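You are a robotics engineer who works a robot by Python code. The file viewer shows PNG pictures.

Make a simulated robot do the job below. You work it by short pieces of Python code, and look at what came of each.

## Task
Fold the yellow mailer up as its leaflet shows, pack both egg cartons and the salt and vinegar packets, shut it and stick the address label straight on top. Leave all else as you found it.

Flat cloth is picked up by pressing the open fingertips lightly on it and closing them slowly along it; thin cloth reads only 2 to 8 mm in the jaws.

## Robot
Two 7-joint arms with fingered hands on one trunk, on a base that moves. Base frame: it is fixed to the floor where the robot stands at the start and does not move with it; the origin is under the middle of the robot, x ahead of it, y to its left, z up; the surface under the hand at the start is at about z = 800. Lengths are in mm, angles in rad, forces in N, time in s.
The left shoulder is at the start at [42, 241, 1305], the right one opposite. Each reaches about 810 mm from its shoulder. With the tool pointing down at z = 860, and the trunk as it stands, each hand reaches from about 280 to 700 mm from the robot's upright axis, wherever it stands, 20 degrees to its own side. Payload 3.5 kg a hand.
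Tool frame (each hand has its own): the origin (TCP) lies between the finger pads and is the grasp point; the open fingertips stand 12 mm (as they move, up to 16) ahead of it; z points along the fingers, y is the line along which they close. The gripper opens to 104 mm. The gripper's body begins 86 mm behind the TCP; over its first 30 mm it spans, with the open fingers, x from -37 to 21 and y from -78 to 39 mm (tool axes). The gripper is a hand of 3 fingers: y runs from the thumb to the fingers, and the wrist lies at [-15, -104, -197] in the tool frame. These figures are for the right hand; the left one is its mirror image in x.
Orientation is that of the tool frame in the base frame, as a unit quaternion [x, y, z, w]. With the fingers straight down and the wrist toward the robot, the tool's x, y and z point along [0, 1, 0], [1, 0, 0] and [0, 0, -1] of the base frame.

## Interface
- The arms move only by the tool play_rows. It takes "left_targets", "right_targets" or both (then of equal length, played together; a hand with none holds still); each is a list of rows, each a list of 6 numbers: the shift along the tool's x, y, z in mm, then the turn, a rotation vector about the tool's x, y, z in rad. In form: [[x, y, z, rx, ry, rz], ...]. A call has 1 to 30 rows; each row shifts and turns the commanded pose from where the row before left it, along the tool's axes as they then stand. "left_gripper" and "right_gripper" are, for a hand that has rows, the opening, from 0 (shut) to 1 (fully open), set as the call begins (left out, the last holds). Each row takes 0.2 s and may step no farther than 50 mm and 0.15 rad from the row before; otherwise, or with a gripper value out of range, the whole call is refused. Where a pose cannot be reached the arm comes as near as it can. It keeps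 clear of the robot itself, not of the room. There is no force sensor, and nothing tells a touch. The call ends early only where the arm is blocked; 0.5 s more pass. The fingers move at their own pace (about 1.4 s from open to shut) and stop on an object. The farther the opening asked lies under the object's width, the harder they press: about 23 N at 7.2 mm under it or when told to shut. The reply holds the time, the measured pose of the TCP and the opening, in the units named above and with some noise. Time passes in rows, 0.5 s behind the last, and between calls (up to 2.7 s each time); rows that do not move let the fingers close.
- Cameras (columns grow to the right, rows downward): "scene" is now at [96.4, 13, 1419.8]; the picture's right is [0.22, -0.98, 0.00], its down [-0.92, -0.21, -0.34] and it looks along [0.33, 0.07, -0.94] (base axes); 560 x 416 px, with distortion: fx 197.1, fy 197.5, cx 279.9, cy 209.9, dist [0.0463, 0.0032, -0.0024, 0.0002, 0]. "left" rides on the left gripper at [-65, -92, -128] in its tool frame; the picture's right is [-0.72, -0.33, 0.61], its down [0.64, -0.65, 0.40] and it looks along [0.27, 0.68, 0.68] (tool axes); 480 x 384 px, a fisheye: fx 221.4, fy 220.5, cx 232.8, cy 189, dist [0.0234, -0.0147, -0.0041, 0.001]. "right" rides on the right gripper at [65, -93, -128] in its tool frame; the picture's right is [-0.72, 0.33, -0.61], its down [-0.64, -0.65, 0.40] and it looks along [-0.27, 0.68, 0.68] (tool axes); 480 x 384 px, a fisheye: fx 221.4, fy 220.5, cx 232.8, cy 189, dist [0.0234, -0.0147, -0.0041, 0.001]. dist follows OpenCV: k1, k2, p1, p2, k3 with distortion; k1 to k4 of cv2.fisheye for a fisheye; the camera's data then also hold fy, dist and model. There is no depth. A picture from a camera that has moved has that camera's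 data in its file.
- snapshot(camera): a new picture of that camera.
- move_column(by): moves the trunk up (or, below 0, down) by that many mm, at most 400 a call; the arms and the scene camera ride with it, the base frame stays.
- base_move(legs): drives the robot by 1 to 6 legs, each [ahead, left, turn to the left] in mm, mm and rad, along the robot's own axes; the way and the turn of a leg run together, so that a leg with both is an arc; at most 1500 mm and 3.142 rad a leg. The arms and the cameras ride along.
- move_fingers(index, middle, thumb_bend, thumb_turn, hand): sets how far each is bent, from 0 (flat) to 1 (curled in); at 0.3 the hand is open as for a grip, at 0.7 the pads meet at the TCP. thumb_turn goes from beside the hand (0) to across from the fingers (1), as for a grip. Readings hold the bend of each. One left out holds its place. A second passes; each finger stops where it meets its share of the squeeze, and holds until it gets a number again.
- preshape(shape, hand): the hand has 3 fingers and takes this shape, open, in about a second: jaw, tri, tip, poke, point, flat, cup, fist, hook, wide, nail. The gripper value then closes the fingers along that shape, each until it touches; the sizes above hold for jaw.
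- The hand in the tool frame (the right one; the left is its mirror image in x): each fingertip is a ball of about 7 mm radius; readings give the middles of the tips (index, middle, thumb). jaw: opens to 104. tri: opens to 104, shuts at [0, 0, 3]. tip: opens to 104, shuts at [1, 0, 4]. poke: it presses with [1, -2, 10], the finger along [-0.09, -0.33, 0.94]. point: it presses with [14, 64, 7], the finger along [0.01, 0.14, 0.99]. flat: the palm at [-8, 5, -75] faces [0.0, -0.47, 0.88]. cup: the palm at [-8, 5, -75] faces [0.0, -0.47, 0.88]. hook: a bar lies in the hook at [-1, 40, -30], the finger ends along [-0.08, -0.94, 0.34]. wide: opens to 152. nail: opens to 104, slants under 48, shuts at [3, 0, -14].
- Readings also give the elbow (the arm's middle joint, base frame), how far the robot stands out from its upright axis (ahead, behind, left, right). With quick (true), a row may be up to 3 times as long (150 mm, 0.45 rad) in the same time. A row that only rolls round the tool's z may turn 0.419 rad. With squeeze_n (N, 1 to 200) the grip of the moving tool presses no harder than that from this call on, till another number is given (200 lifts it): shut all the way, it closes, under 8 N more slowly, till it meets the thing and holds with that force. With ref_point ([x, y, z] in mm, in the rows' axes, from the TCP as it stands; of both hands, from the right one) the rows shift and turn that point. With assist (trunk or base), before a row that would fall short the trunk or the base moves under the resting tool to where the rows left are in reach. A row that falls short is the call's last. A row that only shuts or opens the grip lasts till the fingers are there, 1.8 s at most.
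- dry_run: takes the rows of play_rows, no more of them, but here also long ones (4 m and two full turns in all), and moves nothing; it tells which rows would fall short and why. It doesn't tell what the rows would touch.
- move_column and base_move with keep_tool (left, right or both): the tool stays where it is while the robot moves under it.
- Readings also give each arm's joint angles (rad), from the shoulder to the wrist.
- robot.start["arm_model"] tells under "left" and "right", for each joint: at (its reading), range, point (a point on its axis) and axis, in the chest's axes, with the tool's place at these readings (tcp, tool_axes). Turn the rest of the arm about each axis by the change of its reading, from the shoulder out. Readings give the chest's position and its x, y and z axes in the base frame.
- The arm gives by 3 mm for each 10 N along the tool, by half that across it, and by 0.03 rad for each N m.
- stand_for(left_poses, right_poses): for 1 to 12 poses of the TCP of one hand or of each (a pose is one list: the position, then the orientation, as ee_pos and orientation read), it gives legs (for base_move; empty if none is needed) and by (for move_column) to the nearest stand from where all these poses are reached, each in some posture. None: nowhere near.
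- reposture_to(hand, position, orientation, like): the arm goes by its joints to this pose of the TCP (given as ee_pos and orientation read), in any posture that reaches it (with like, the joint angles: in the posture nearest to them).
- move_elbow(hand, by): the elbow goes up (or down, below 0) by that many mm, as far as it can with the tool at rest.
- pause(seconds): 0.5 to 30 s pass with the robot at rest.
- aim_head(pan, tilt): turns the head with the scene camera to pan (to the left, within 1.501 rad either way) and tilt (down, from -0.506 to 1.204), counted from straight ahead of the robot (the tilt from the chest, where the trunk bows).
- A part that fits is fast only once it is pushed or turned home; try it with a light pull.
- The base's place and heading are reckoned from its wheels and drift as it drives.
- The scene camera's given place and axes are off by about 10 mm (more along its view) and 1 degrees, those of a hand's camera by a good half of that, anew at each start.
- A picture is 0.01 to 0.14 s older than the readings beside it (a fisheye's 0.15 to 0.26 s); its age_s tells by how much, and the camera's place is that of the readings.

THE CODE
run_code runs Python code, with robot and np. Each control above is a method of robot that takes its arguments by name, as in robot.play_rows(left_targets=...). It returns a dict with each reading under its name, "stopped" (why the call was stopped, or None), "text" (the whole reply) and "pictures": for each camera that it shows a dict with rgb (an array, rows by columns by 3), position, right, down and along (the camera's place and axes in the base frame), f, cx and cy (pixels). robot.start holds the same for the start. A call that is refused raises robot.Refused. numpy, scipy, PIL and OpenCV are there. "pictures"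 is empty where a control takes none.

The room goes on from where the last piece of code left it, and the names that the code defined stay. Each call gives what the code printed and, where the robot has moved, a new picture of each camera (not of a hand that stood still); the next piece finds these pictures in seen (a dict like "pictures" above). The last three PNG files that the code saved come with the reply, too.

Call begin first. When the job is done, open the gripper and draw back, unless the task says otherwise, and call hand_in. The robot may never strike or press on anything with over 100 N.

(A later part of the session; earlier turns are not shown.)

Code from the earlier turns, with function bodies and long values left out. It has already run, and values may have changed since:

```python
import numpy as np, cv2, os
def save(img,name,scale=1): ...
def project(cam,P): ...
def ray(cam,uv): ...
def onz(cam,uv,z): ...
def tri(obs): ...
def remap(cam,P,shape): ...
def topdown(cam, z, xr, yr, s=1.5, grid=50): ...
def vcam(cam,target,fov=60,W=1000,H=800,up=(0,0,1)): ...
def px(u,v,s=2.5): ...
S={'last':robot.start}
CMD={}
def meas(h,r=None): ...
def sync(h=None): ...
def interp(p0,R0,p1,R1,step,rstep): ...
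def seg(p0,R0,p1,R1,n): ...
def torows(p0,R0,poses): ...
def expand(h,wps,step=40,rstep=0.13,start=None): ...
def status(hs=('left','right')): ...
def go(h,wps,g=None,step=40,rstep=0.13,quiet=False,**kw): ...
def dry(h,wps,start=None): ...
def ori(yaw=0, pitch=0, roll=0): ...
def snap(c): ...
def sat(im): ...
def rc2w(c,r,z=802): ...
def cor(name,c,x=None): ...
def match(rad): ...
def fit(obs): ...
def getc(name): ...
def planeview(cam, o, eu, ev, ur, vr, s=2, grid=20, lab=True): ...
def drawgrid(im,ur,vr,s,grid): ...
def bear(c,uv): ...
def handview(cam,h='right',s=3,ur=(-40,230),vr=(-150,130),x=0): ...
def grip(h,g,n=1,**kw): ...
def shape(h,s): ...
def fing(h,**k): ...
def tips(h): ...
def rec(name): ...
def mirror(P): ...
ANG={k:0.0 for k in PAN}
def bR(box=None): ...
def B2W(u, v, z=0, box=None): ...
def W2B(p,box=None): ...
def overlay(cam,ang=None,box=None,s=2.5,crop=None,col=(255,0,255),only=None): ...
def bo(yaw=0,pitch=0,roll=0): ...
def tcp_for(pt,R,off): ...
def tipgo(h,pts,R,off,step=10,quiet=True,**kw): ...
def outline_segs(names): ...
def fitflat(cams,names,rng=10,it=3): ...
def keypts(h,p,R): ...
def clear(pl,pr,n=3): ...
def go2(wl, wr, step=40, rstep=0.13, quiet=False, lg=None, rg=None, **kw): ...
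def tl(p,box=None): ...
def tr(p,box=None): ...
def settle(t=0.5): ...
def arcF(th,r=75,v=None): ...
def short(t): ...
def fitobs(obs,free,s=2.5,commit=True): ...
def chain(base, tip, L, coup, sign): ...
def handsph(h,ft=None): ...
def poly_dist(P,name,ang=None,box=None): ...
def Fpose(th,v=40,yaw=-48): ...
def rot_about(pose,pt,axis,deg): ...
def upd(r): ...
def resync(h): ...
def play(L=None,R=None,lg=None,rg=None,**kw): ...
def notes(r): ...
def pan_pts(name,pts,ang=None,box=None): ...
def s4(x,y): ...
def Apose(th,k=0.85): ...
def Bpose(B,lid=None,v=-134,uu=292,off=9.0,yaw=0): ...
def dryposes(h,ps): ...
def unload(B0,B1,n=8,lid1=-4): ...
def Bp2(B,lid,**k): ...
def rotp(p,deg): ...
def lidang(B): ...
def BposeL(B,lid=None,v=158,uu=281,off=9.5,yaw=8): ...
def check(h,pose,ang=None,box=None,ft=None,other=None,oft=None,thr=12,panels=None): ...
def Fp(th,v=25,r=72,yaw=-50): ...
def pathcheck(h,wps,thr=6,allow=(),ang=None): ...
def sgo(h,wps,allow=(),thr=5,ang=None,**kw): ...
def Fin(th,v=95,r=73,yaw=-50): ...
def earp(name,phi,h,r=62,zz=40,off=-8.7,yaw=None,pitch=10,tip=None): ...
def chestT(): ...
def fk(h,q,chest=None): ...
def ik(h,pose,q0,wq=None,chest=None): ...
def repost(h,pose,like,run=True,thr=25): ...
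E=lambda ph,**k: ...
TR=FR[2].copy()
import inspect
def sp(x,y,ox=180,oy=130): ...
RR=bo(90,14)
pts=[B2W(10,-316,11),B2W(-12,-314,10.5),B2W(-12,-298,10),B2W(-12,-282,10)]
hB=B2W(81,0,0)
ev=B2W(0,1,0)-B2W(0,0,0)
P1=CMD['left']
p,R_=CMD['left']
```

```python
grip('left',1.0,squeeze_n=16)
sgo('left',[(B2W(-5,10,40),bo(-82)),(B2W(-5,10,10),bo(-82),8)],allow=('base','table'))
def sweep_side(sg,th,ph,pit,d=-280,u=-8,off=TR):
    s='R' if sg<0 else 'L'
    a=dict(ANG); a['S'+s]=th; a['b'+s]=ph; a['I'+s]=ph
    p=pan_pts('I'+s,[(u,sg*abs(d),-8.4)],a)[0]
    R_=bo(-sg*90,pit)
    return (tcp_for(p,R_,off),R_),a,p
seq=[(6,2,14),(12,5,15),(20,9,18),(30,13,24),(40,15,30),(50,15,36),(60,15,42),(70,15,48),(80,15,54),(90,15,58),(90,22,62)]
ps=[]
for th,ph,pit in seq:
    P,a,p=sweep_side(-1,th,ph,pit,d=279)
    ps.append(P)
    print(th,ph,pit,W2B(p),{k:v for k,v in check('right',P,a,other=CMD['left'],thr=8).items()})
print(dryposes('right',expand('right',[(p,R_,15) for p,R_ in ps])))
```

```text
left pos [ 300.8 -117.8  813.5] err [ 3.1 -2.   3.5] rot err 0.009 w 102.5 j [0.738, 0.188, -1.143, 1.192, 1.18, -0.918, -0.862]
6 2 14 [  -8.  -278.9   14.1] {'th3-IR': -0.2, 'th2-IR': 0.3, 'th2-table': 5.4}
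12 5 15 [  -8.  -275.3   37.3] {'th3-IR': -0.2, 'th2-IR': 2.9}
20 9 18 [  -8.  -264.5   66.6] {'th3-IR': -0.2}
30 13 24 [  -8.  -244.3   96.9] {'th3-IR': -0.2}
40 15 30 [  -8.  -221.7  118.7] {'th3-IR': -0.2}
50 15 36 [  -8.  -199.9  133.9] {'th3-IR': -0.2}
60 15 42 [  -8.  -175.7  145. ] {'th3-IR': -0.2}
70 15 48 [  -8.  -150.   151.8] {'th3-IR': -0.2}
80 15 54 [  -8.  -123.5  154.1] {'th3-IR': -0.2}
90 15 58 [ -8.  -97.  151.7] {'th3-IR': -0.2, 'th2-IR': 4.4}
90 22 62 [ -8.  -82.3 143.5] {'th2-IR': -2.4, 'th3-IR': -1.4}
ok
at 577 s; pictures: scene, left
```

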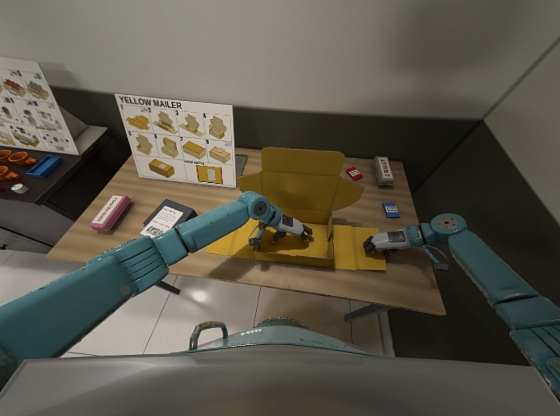

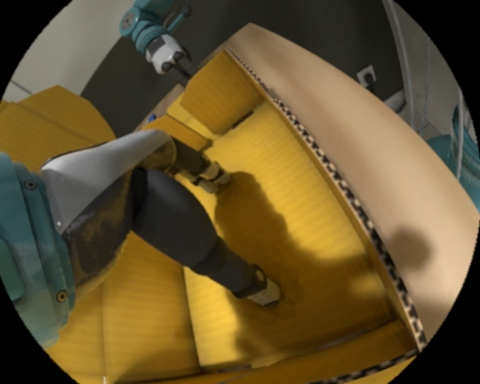

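```python
go('right',[(p,R_,12) for p,R_ in ps[:5]])
ANG.update(SR=40,bR=15,IR=15)
snap('right'); snap('scene'); snap('left')
save(overlay(getc('right'),ANG,s=2.5),'r.png',1)
save(overlay(getc('scene'),ANG,s=4,crop=(180,130,420,290)),'s.png',1)
save(overlay(getc('left'),ANG,s=2.5),'l.png',1)
```

```text
right pos [ 274.5 -314.5  919.9] err [ 1.8 -1.8 -1.6] rot err 0.005 w 35.3 j [0.208, 0.658, -0.168, 1.475, 1.836, -1.388, -1.524]
at 580 s; pictures: scene, right, r.png, s.png, l.png
```

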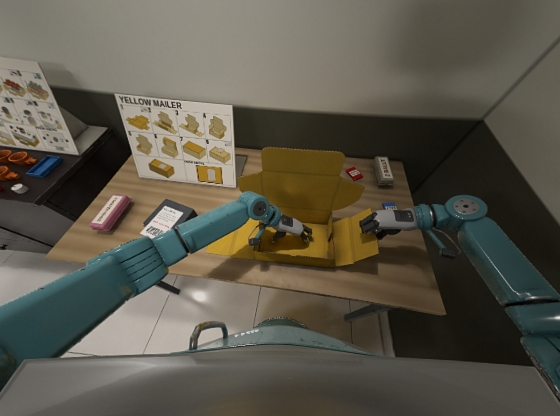

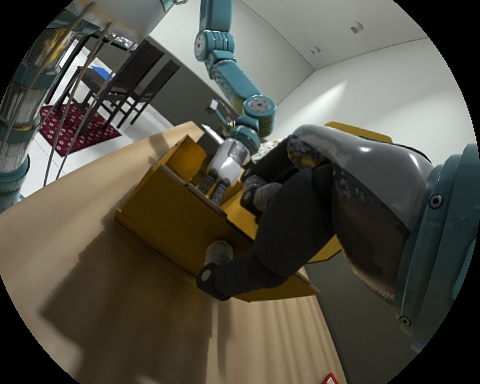

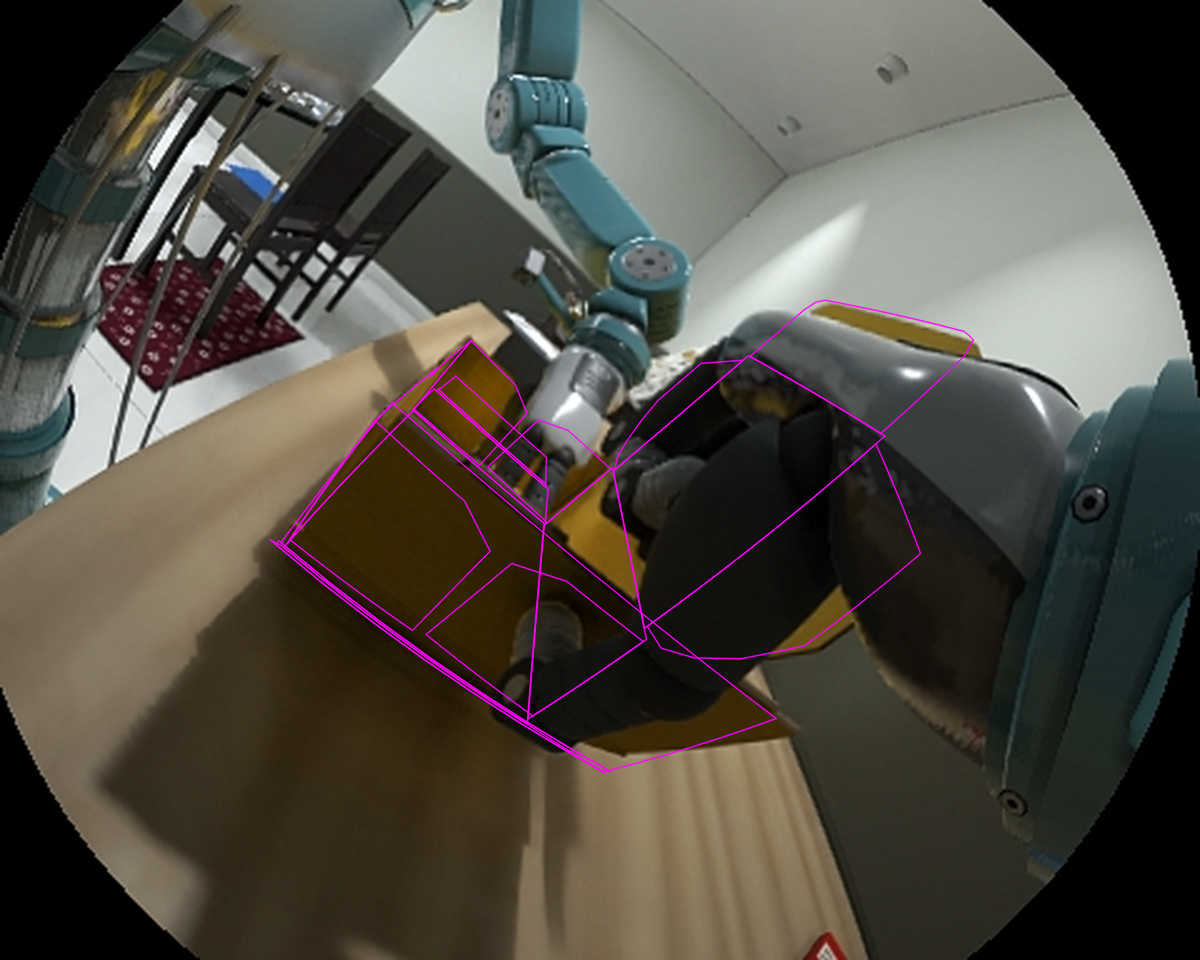

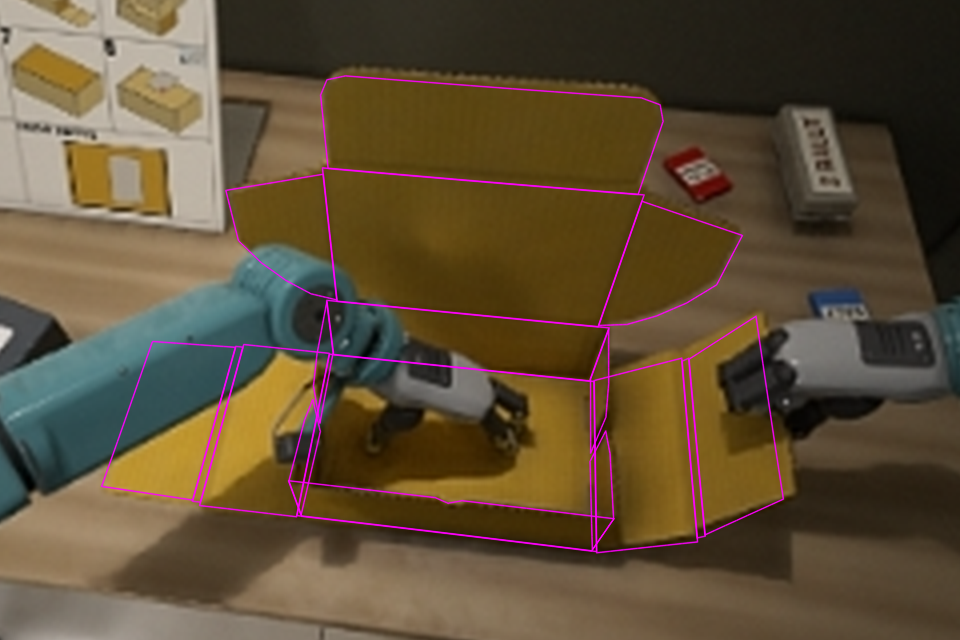

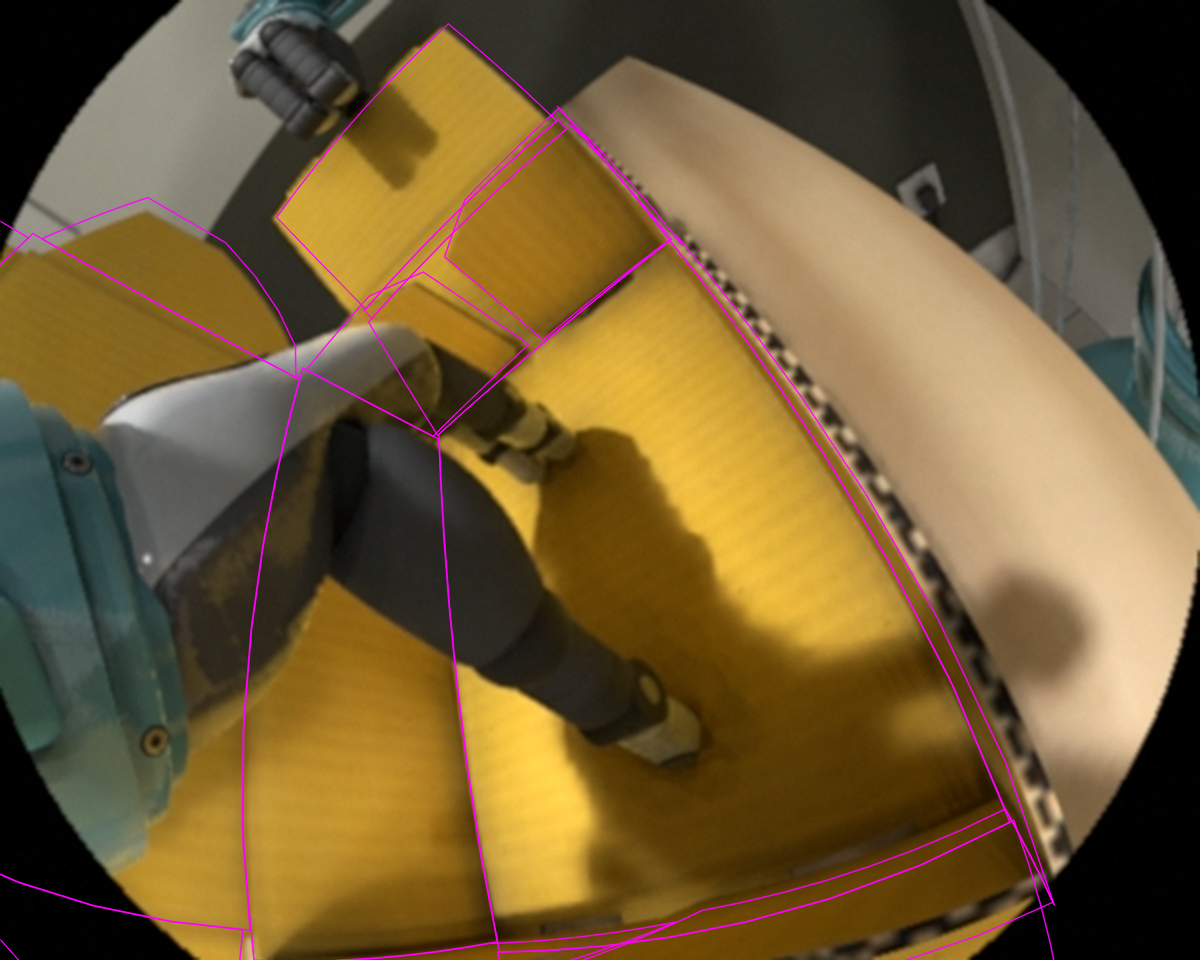

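```python
seq=[(50,13,36),(60,13,42),(70,13,48),(80,13,54),(90,13,60)]
ps=[sweep_side(-1,th,ph,pit,d=279)[0] for th,ph,pit in seq]
go('right',[(p,R_,12) for p,R_ in ps])
ANG.update(SR=90,bR=13,IR=13)
snap('right'); snap('scene'); snap('left')
save(overlay(getc('right'),ANG,s=2.5),'r.png',1)
save(overlay(getc('scene'),ANG,s=4,crop=(180,130,420,290)),'s.png',1)
save(overlay(getc('left'),ANG,s=2.5),'l.png',1)
```

```text
right pos [ 286.2 -200.   972.1] err [ 0.5 -0.9 -0.3] rot err 0.001 w 35.0 j [0.225, 0.365, -0.145, 1.363, 2.089, -1.41, -1.676]
at 584 s; pictures: scene, right, r.png, s.png, l.png
```

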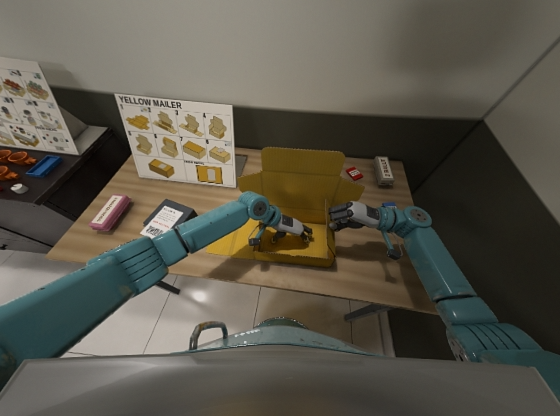

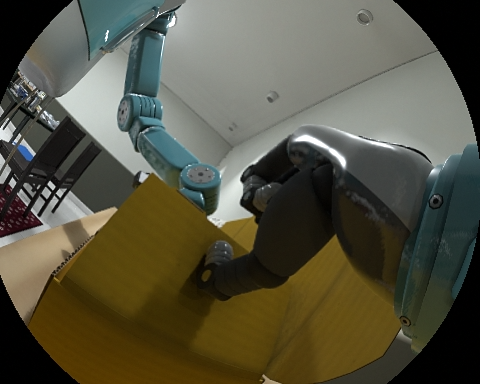

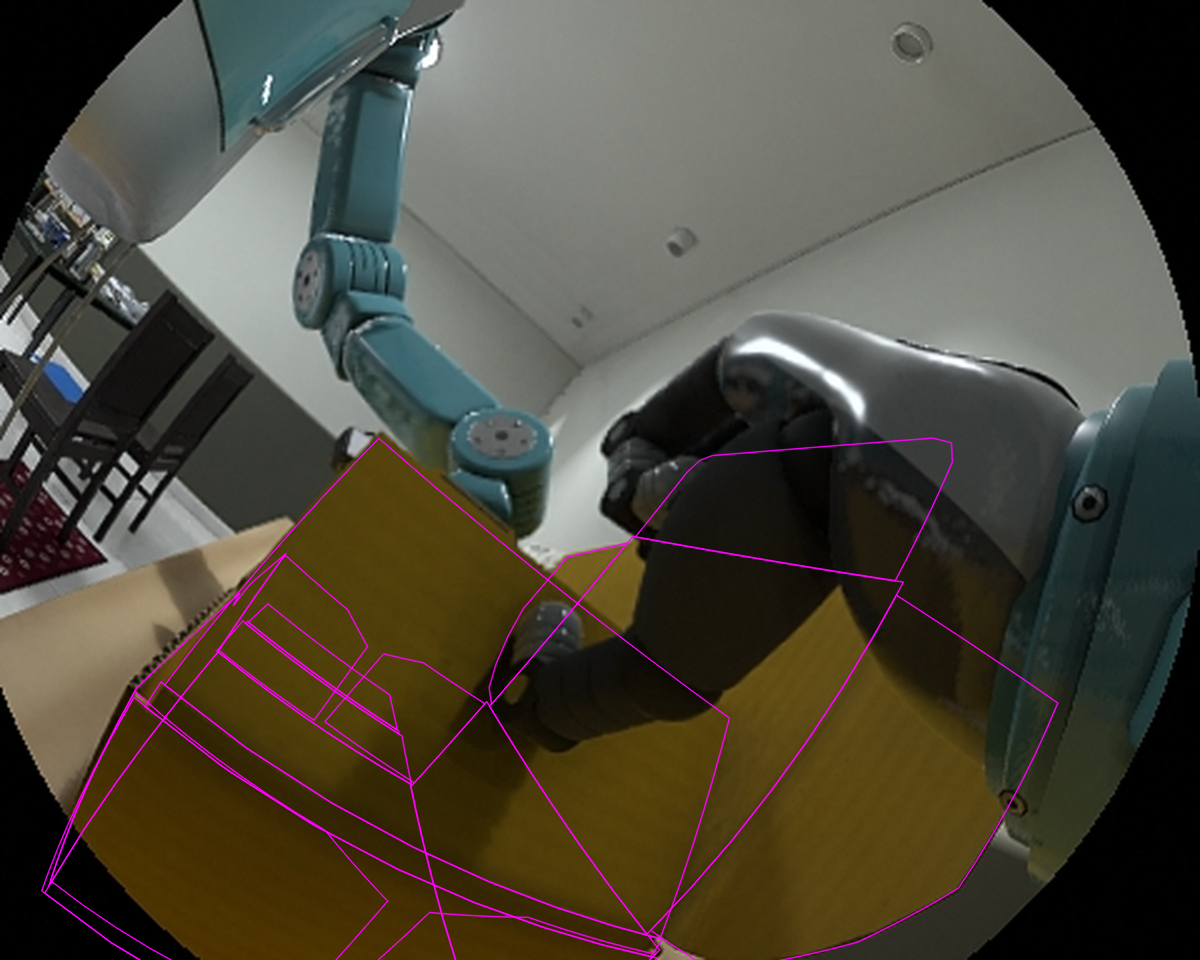

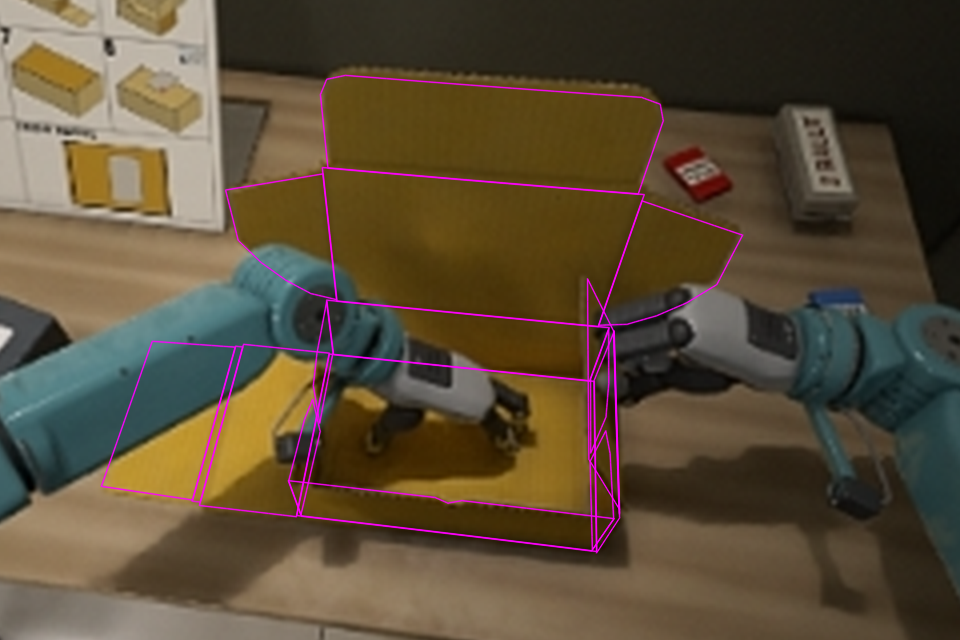

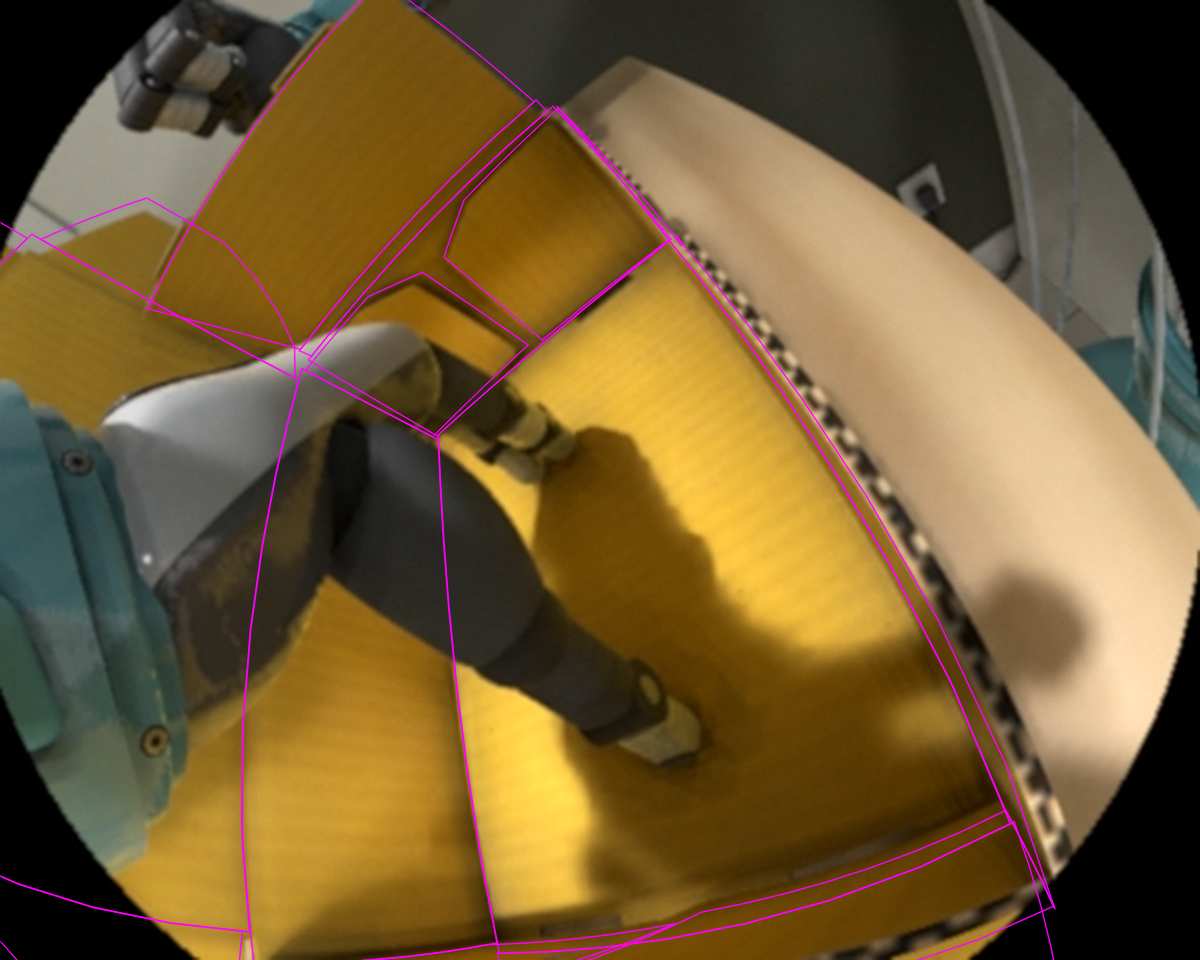

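```python
seq=[(80,10,54),(70,6,48),(60,2,40),(50,0,34),(42,0,30)]
ps=[sweep_side(-1,th,ph,pit,d=279)[0] for th,ph,pit in seq]
go('right',[(p,R_,15) for p,R_ in ps])
ANG.update(SR=58,bR=0,IR=0)
snap('right'); snap('scene'); snap('left')
save(overlay(getc('right'),ANG,s=2.5),'r.png',1)
save(overlay(getc('scene'),ANG,s=4,crop=(180,130,420,290)),'s.png',1)
save(overlay(getc('left'),ANG,s=2.5),'l.png',1)
```

```text
right pos [ 272.2 -334.9  900.6] err [ 2.1  0.8 -1.1] rot err 0.007 w 35.0 j [0.209, 0.67, -0.169, 1.37, 1.871, -1.412, -1.628]
at 587 s; pictures: scene, right, r.png, s.png, l.png
```

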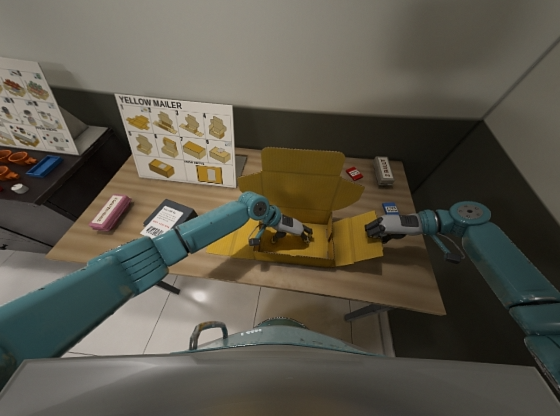

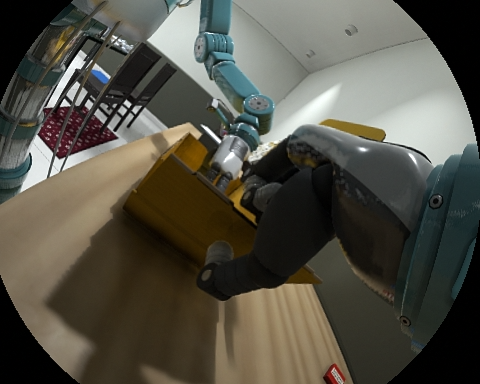

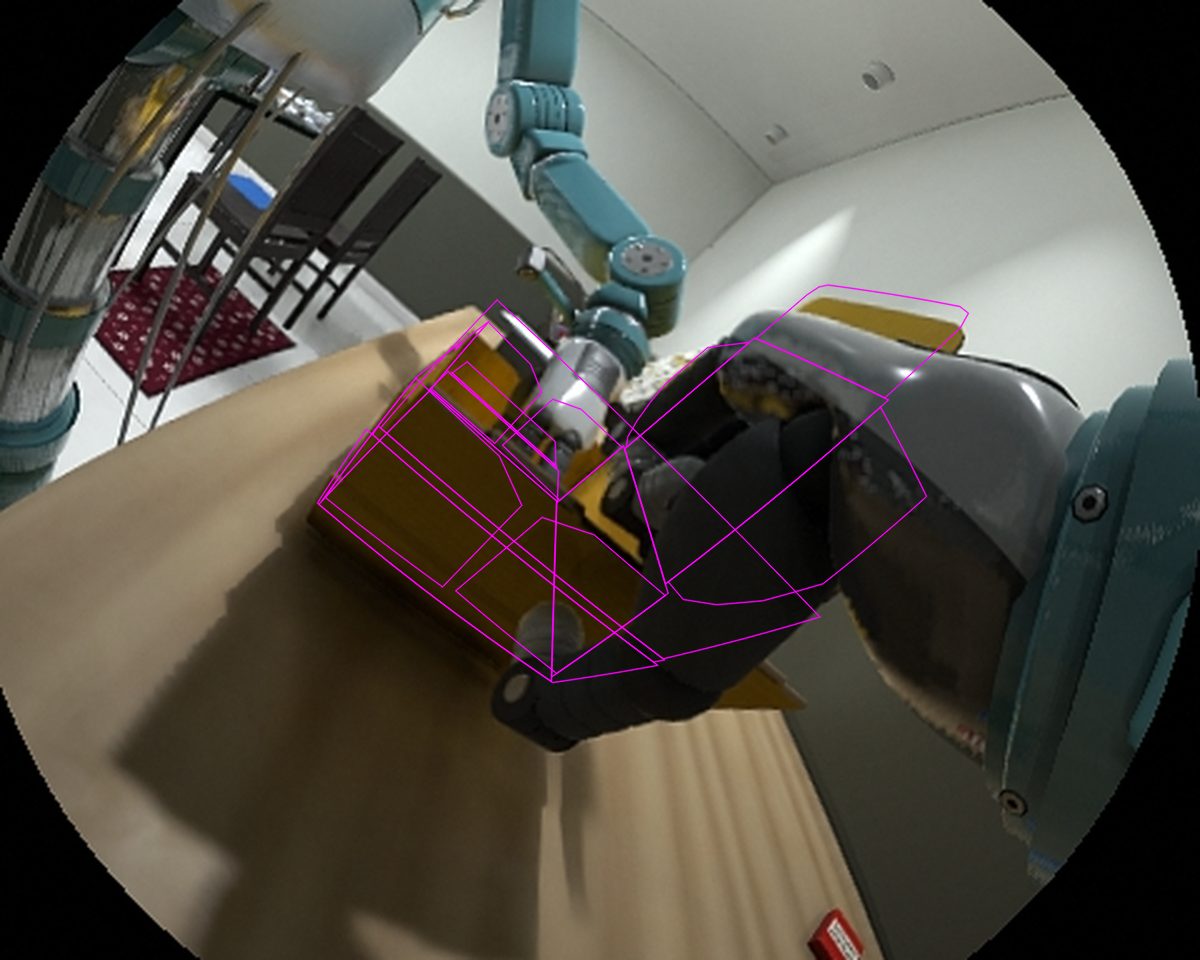

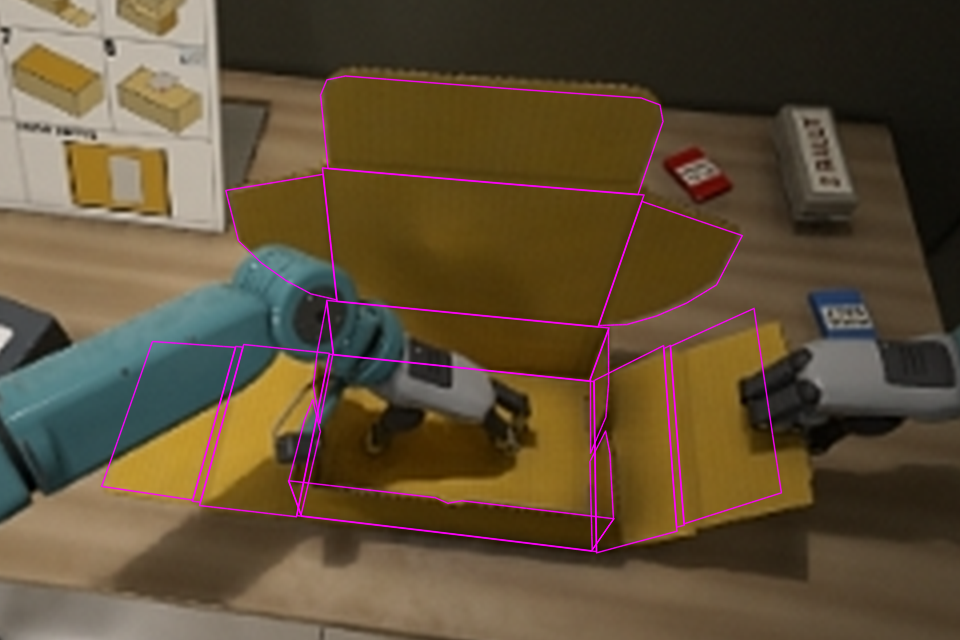

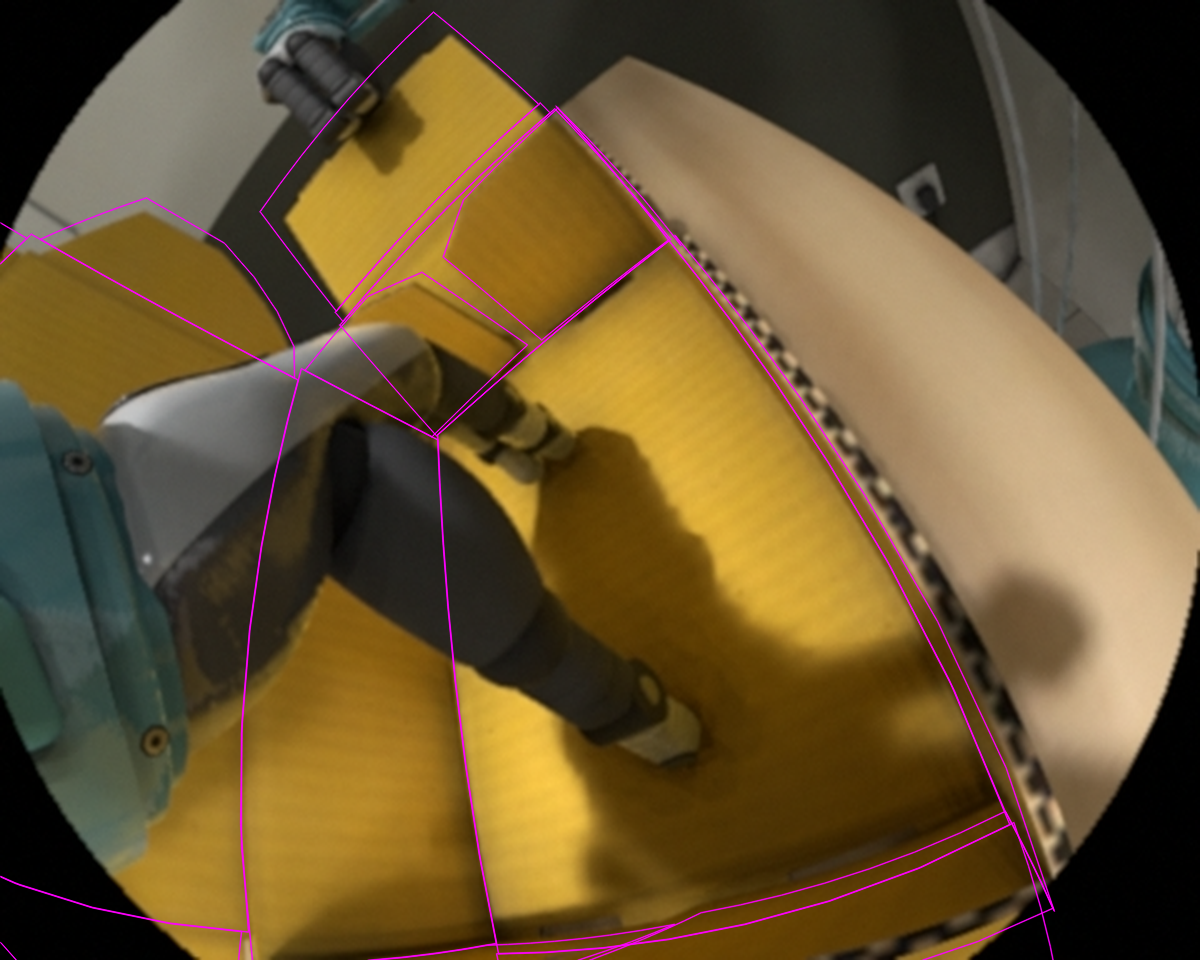

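```python
p,R_=CMD['right']
d=B2W(0,-np.cos(np.radians(52)),np.sin(np.radians(52)))-B2W(0,0,0)
go('right',[(p+d*25,R_,10),(p+d*55,R_,15)])
snap('right'); snap('scene'); snap('left')
ANG.update(SR=50,bR=0,IR=0)
save(overlay(getc('right'),ANG,s=2.5),'r.png',1)
save(overlay(getc('scene'),ANG,s=4,crop=(180,130,420,290)),'s.png',1)
```

```text
right pos [ 267.1 -369.1  943.4] err [ 0.9  0.2 -1.6] rot err 0.007 w 35.0 j [0.188, 0.766, -0.089, 1.44, 1.941, -1.475, -1.564]
at 588 s; pictures: scene, right, r.png, s.png
```

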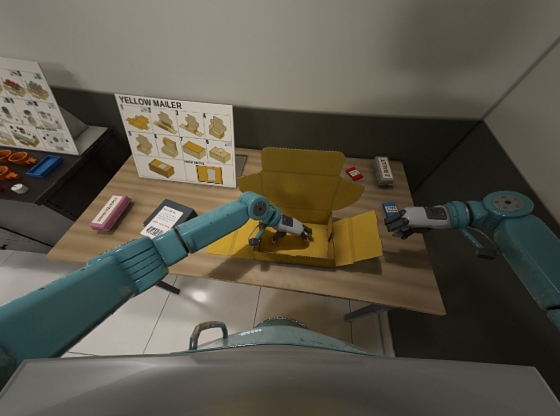

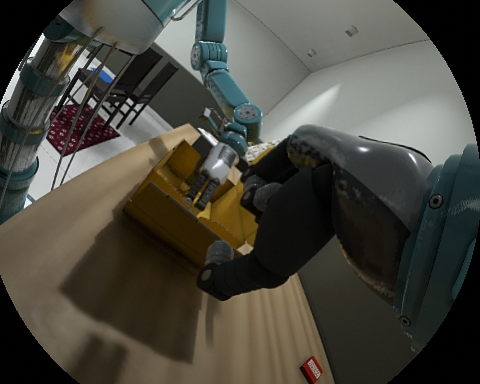

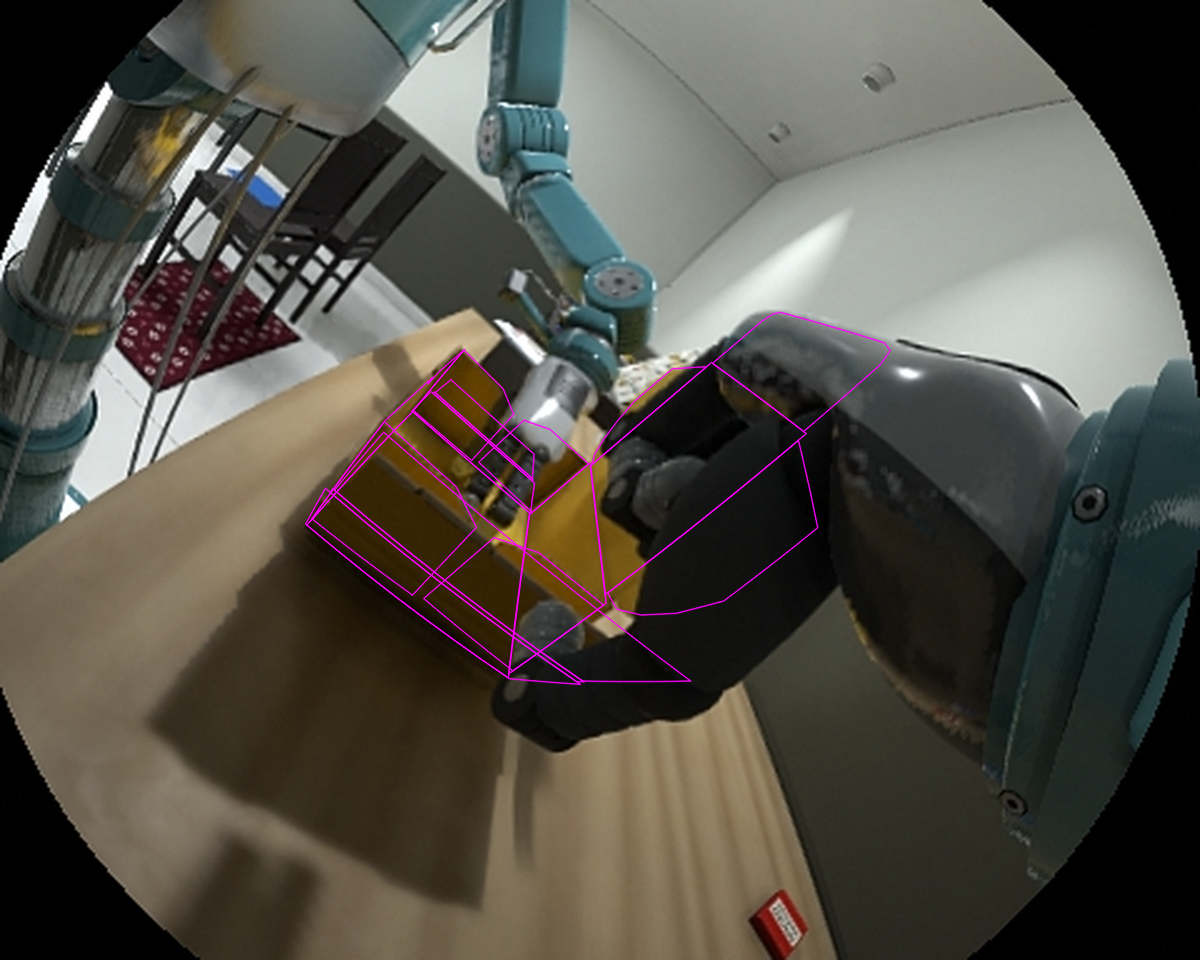

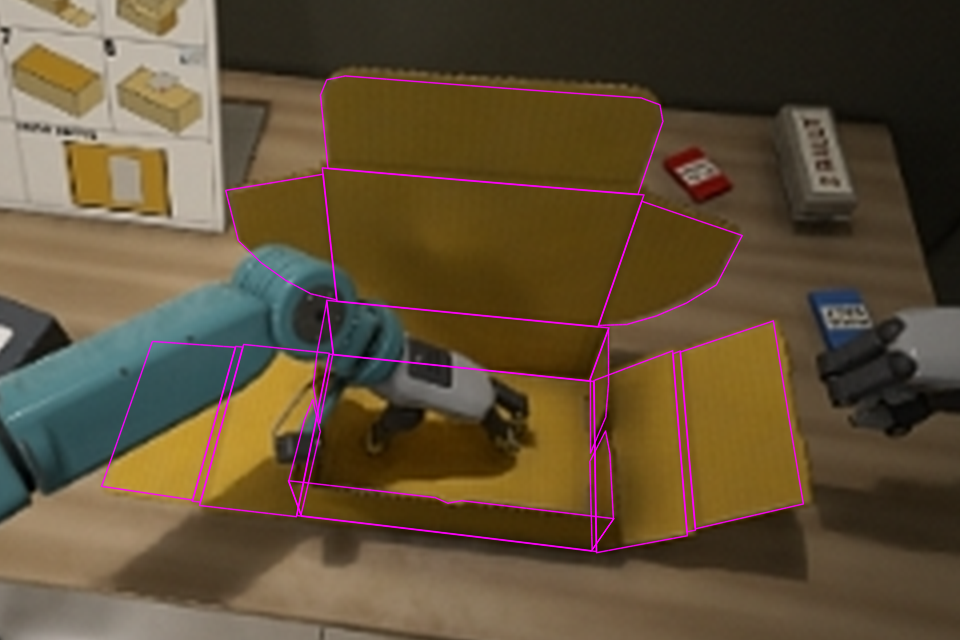

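```python
ANG.update(SR=47,bR=0,IR=0)
p,R_=CMD['right']
go('right',[(B2W(-8,-345,150),bo(90,30))])
shape('right','jaw'); settle(1.0)
JT={}
for g in (0.05,0.2,0.35,0.5,0.65,0.8,1.0):
    grip('right',g,squeeze_n=200)
    JT[g]=np.array(S['last']['right_fingertips']); print(g,S['last']['right_width'],JT[g].tolist(),S['last']['right_bend'])
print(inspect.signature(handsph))
```

```text
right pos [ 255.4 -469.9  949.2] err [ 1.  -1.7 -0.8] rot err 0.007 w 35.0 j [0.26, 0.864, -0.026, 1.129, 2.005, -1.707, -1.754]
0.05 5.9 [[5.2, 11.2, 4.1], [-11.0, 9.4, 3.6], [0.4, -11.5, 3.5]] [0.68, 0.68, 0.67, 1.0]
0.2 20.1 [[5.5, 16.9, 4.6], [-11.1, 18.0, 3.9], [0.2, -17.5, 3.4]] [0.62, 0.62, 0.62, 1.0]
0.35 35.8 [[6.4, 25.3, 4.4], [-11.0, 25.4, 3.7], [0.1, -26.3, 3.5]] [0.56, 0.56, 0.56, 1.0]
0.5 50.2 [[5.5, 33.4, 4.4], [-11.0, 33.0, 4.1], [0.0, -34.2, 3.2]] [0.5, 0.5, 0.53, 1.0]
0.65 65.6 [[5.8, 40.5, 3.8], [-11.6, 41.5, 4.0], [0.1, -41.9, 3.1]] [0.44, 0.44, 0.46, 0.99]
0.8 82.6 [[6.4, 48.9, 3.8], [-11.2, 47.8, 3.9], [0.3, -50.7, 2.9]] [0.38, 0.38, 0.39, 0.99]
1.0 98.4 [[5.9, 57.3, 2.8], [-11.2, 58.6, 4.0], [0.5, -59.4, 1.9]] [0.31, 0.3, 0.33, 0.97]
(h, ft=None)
at 599 s; pictures: scene, right
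```

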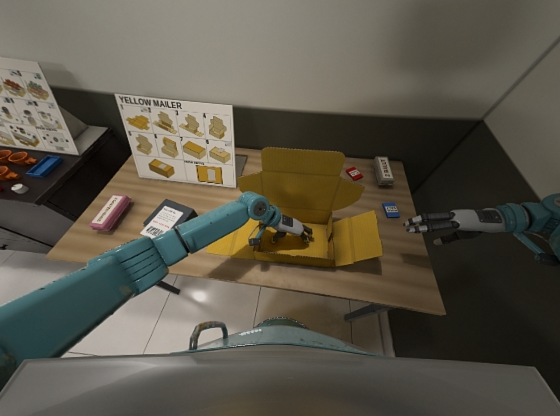

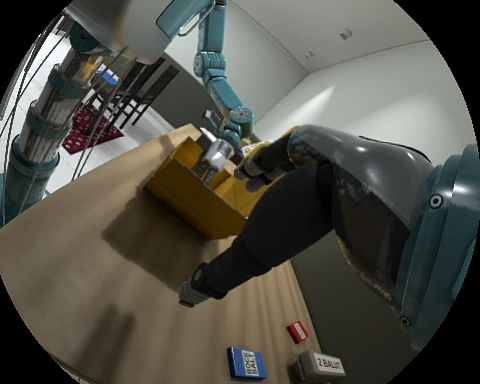

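```python
def jft(h,g):
    m=1 if h=='right' else -1
    return np.array([[6*m,7+52*g,4],[-11*m,7+52*g,4],[0,-8-52*g,3]])
def roll_pose(sg,th,psi,d,pit,g=None,u=0,tv=133.5,split=0.52):
    s='R' if sg<0 else 'L'; h='right' if sg<0 else 'left'
    a=dict(ANG); a['S'+s]=th; a['b'+s]=min(psi*split,max(90,psi/2)); a['I'+s]=psi-a['b'+s]
    p=pan_pts('I'+s,[(u,sg*(214+d),-8.4)],a)[0]
    R_=bo(-sg*90,pit)
    if g is None:
        sep=(tv-abs(W2B(p)[1]))/np.cos(np.radians(pit))
        g=(sep-15)/104
    ft=jft(h,g)
    P=(tcp_for(p,R_,(ft[0]+ft[1])/2),R_)
    return P,g,a,W2B(p),W2B(P[0]+R_.apply(ft[2])),ft
LH=(B2W(-5,45,10),bo(-82))
seq=[(40,0,58,42,1.0),(50,4,58,45,1.0),(60,14,58,47,1.0),(70,22,58,48,1.0),(80,24,58,48,1),(90,26,58,48,1),(90,45,57,45,1),(90,60,56,40,0.85),(90,75,55,35,.75),(90,90,55,30,.64),(90,105,54,25,None),(90,120,53,20,None),(90,135,52,15,None),(90,150,50,10,None),(90,165,48,5,None),(90,178,47,0,None)]
ps=[]
for th,psi,d,pit,g in seq:
    P,g,a,fp,tp,ft=roll_pose(-1,th,psi,d,pit,g)
    ps.append(P)
    print(th,psi,'g%.2f'%g,'f',fp,'t',tp,check('right',P,a,ft=ft,other=LH,oft=jft('left',0.7),thr=6), check('left',LH,a,ft=jft('left',0.7),thr=8,panels=['IR','eFL','eBL','F']))
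print(dryposes('right',expand('right',[(p,R_,25) for p,R_ in ps])))
print(S['last']['right_elbow'])
```

```text
40 0 g1.00 f [   0.  -242.8   90.1] t [  -2.5 -331.9   11.2] {'mid2-IR': -7.7, 'mid3-IR': -6.9, 'idx2-IR': -5.8, 'idx3-IR': -5.3, 'th3-table': 4.0} {'idx3-table': -1.2}
50 4 g1.00 f [   0.  -222.5  112.5] t [  -2.5 -307.4   29.1] {'mid2-IR': -2.5, 'mid3-IR': -2.0, 'idx2-IR': -0.8, 'idx3-IR': -0.3} {'idx3-table': -1.2}
60 14 g1.00 f [   0.  -192.3  133.2] t [  -2.5 -274.2   46.8] {'mid3-IR': -0.2, 'idx3-IR': -0.2, 'mid2-IR': 3.9, 'idx2-IR': 5.6} {'idx3-table': -1.2}
70 22 g1.00 f [   0.  -159.8  144.6] t [  -2.5 -240.2   56.8] {'mid3-IR': -0.2, 'idx3-IR': -0.2} {'idx3-table': -1.2}
80 24 g1.00 f [   0.  -132.2  148.4] t [  -2.5 -212.6   60.7] {'mid3-IR': -0.2, 'idx3-IR': -0.2} {'idx3-table': -1.2}
90 26 g1.00 f [  -0.  -104.5  147. ] t [  -2.5 -184.9   59.3] {'mid3-IR': -0.2, 'idx3-IR': -0.2} {'idx3-table': -1.2}
90 45 g1.00 f [ -0.  -86.9 137.1] t [  -2.5 -171.7   53.6] {'mid3-IR': -0.2, 'idx3-IR': -0.2} {'idx3-table': -1.2}
90 60 g0.85 f [ -0.  -76.1 125.7] t [  -2.5 -155.9   60. ] {'mid3-IR': -0.2, 'idx3-IR': -0.2} {'idx3-table': -1.2}
90 75 g0.75 f [ -0.  -68.6 112.2] t [  -2.5 -145.4   59.7] {'mid3-IR': -0.2, 'idx3-IR': -0.2} {'idx3-table': -1.2}
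90 90 g0.64 f [ -0.  -63.9  97.6] t [  -2.5 -135.    57.7] {'mid3-IR': -0.2, 'idx3-IR': -0.2, 'th3-SR': 2.4} {'idx3-table': -1.2}
90 105 g0.59 f [ -0.  -64.   82.6] t [  -2.5 -133.9   51.1] {'mid3-IR': -0.2, 'idx3-IR': -0.2, 'th3-SR': 1.3} {'idx3-table': -1.2}
90 120 g0.53 f [  0.  -67.7  68.4] t [  -2.5 -133.8   45.4] {'mid3-IR': -0.2, 'idx3-IR': -0.2, 'th3-SR': 1.2} {'idx3-table': -1.2}
90 135 g0.44 f [ -0.  -74.7  55.9] t [  -2.5 -133.8   41.2] {'mid3-IR': -0.2, 'idx3-IR': -0.2, 'th3-SR': 1.2} {'idx3-table': -1.2}
90 150 g0.33 f [  0.  -84.9  46.8] t [  -2.5 -133.7   39.2] {'mid3-IR': -0.2, 'idx3-IR': -0.2, 'th3-SR': 1.1} {'idx3-table': -1.2}
90 165 g0.21 f [ -0.  -96.5  40.7] t [  -2.5 -133.6   38.5] {'mid3-IR': -0.2, 'idx3-IR': -0.2, 'th3-SR': 1.0} {'idx3-table': -1.2}
90 178 g0.11 f [   0.  -107.    37.7] t [  -2.5 -133.5   38.7] {'mid3-IR': -0.2, 'idx3-IR': -0.2, 'th3-SR': 0.9, 'idx3-eFR': 3.2, 'mid3-eBR': 3.2} {'idx3-table': -1.2}
ok
[-5.2, -551.9, 1118.4]
at 599 s; pictures: scene
```

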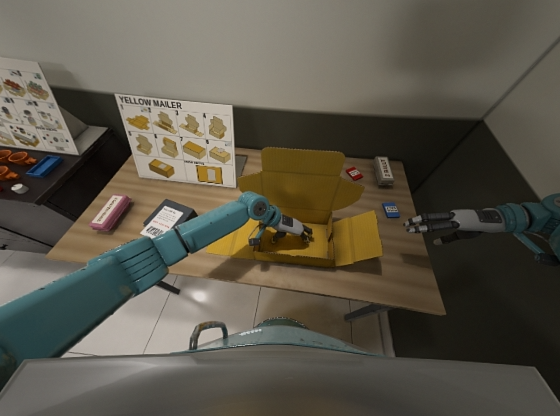

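```python
go('left',[(B2W(-5,10,28),bo(-82),8)])
grip('left',0.7)
go('left',[(B2W(-5,45,28),bo(-82)),(B2W(-5,45,9.5),bo(-82),6)])
P0=roll_pose(-1,42,0,58,42,1.0)[0]
ev=B2W(0,1,0)-B2W(0,0,0)
sgo('right',[(P0[0]-ev*45+[0,0,15],P0[1]),(P0[0]-ev*20+[0,0,2],P0[1],15)])
go('right',[(P0[0],P0[1],10)]+[(p,R_,12) for p,R_ in ps[1:6]])
ANG.update(SR=90,bR=13,IR=13)
print(S['last']['right_fingertips'])
snap('right'); snap('scene'); snap('left')
save(overlay(getc('right'),ANG,s=2.5),'r.png',1)
save(overlay(getc('scene'),ANG,s=4,crop=(180,130,420,290)),'s.png',1)
save(overlay(getc('left'),ANG,s=2.5),'l.png',1)
```

```text
left pos [ 299.7 -114.7  829. ] err [2.  1.1 1. ] rot err 0.005 w 103.5 j [0.75, 0.209, -1.141, 1.257, 1.161, -0.953, -0.806]
left pos [302.8 -84.7 814.1] err [ 1.1 -3.6  4.6] rot err 0.006 w 74.6 j [0.723, 0.271, -1.115, 1.248, 1.215, -0.939, -0.904]
right check: {} right hand would fall short: row 1, 2 (row 1: the arm is stretched; short by 8.0 mm and 0.017 rad; the last pose is in reach with the trunk moved by -100.0 mm; with assis
Traceback (most recent call last):
  File "code121", line 7, in <module>
    sgo('right',[(P0[0]-ev*45+[0,0,15],P0[1]),(P0[0]-ev*20+[0,0,2],P0[1],15)])
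    ~~~^^^^^^^^^^^^^^^^^^^^^^^^^^^^^^^^^^^^^^^^^^^^^^^^^^^^^^^^^^^^^^^^^^^^^^^
  File "code87", line 13, in sgo
    if d!='ok' or (w and min(w.values())<1): raise RuntimeError('path not clear')
                                             ^^^^^^^^^^^^^^^^^^^^^^^^^^^^^^^^^^^^
RuntimeError: path not clear
at 603 s; pictures: scene, left
```

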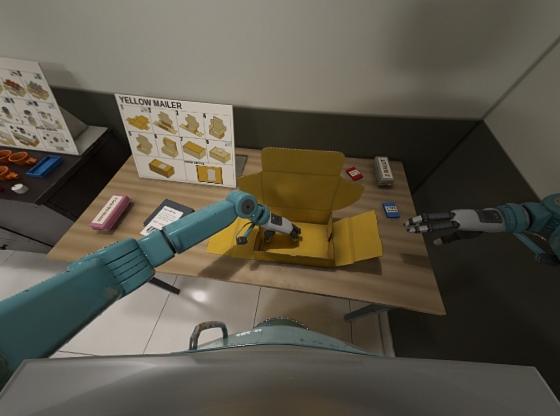

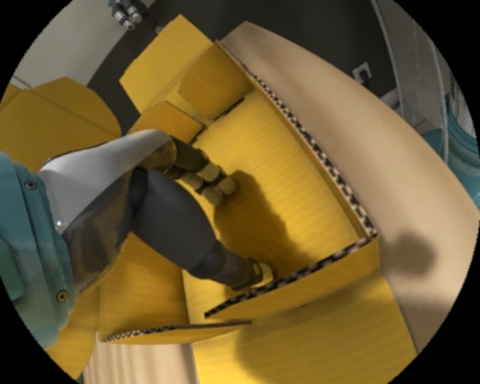

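```python
snap('scene'); snap('left'); snap('right')
save(overlay(getc('left'),ANG,s=2.5),'l.png',1)
save(overlay(getc('scene'),ANG,s=4,crop=(180,130,420,290)),'s.png',1)
print(S['last']['text'])
```

```text
time_s: 602.6
left_ee_pos: [302.8, -84.7, 814.1]
left_orientation: [1.0, 0.014, 0.002, 0.002]
left_width: 74.6
left_shape: jaw
left_bend: [0.42, 0.43, 0.4, 0.99]
left_fingertips: [[-5.5, 42.7, 4.5], [11.0, 41.6, 4.3], [-1.0, -45.2, 2.8]]
left_joint angles: [0.723, 0.271, -1.115, 1.248, 1.215, -0.939, -0.904]
left_elbow: [120.2, 211.0, 1077.4]
right_ee_pos: [255.1, -470.0, 949.6]
right_orientation: [0.057, 0.964, 0.259, 0.016]
right_width: 98.4
right_shape: jaw
right_bend: [0.31, 0.3, 0.33, 0.97]
right_fingertips: [[5.9, 57.3, 2.8], [-11.2, 58.6, 4.0], [0.5, -59.4, 1.9]]
right_joint angles: [0.26, 0.866, -0.028, 1.131, 2.004, -1.705, -1.752]
right_elbow: [-6.2, -558.0, 1118.8]
left joints allow a turn about the tool's z of: [0.873, -1.745]
trunk travel left (down, up): [-400.0, 354.0]
robot x, y, heading: [-113.0, -84.0, 0.001]
stands out: [481.0, 240.0, 373.0, 627.0]
chest position: [-92.5, -84.5, 1306.7]
chest axes: [[0.9982, -0.0018, -0.0607], [0.0018, 1.0, 0.0], [0.0607, -0.0001, 0.9982]]
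head pan, tilt: [0.0, 0.998]
at 603 s; pictures: l.png, s.png
```

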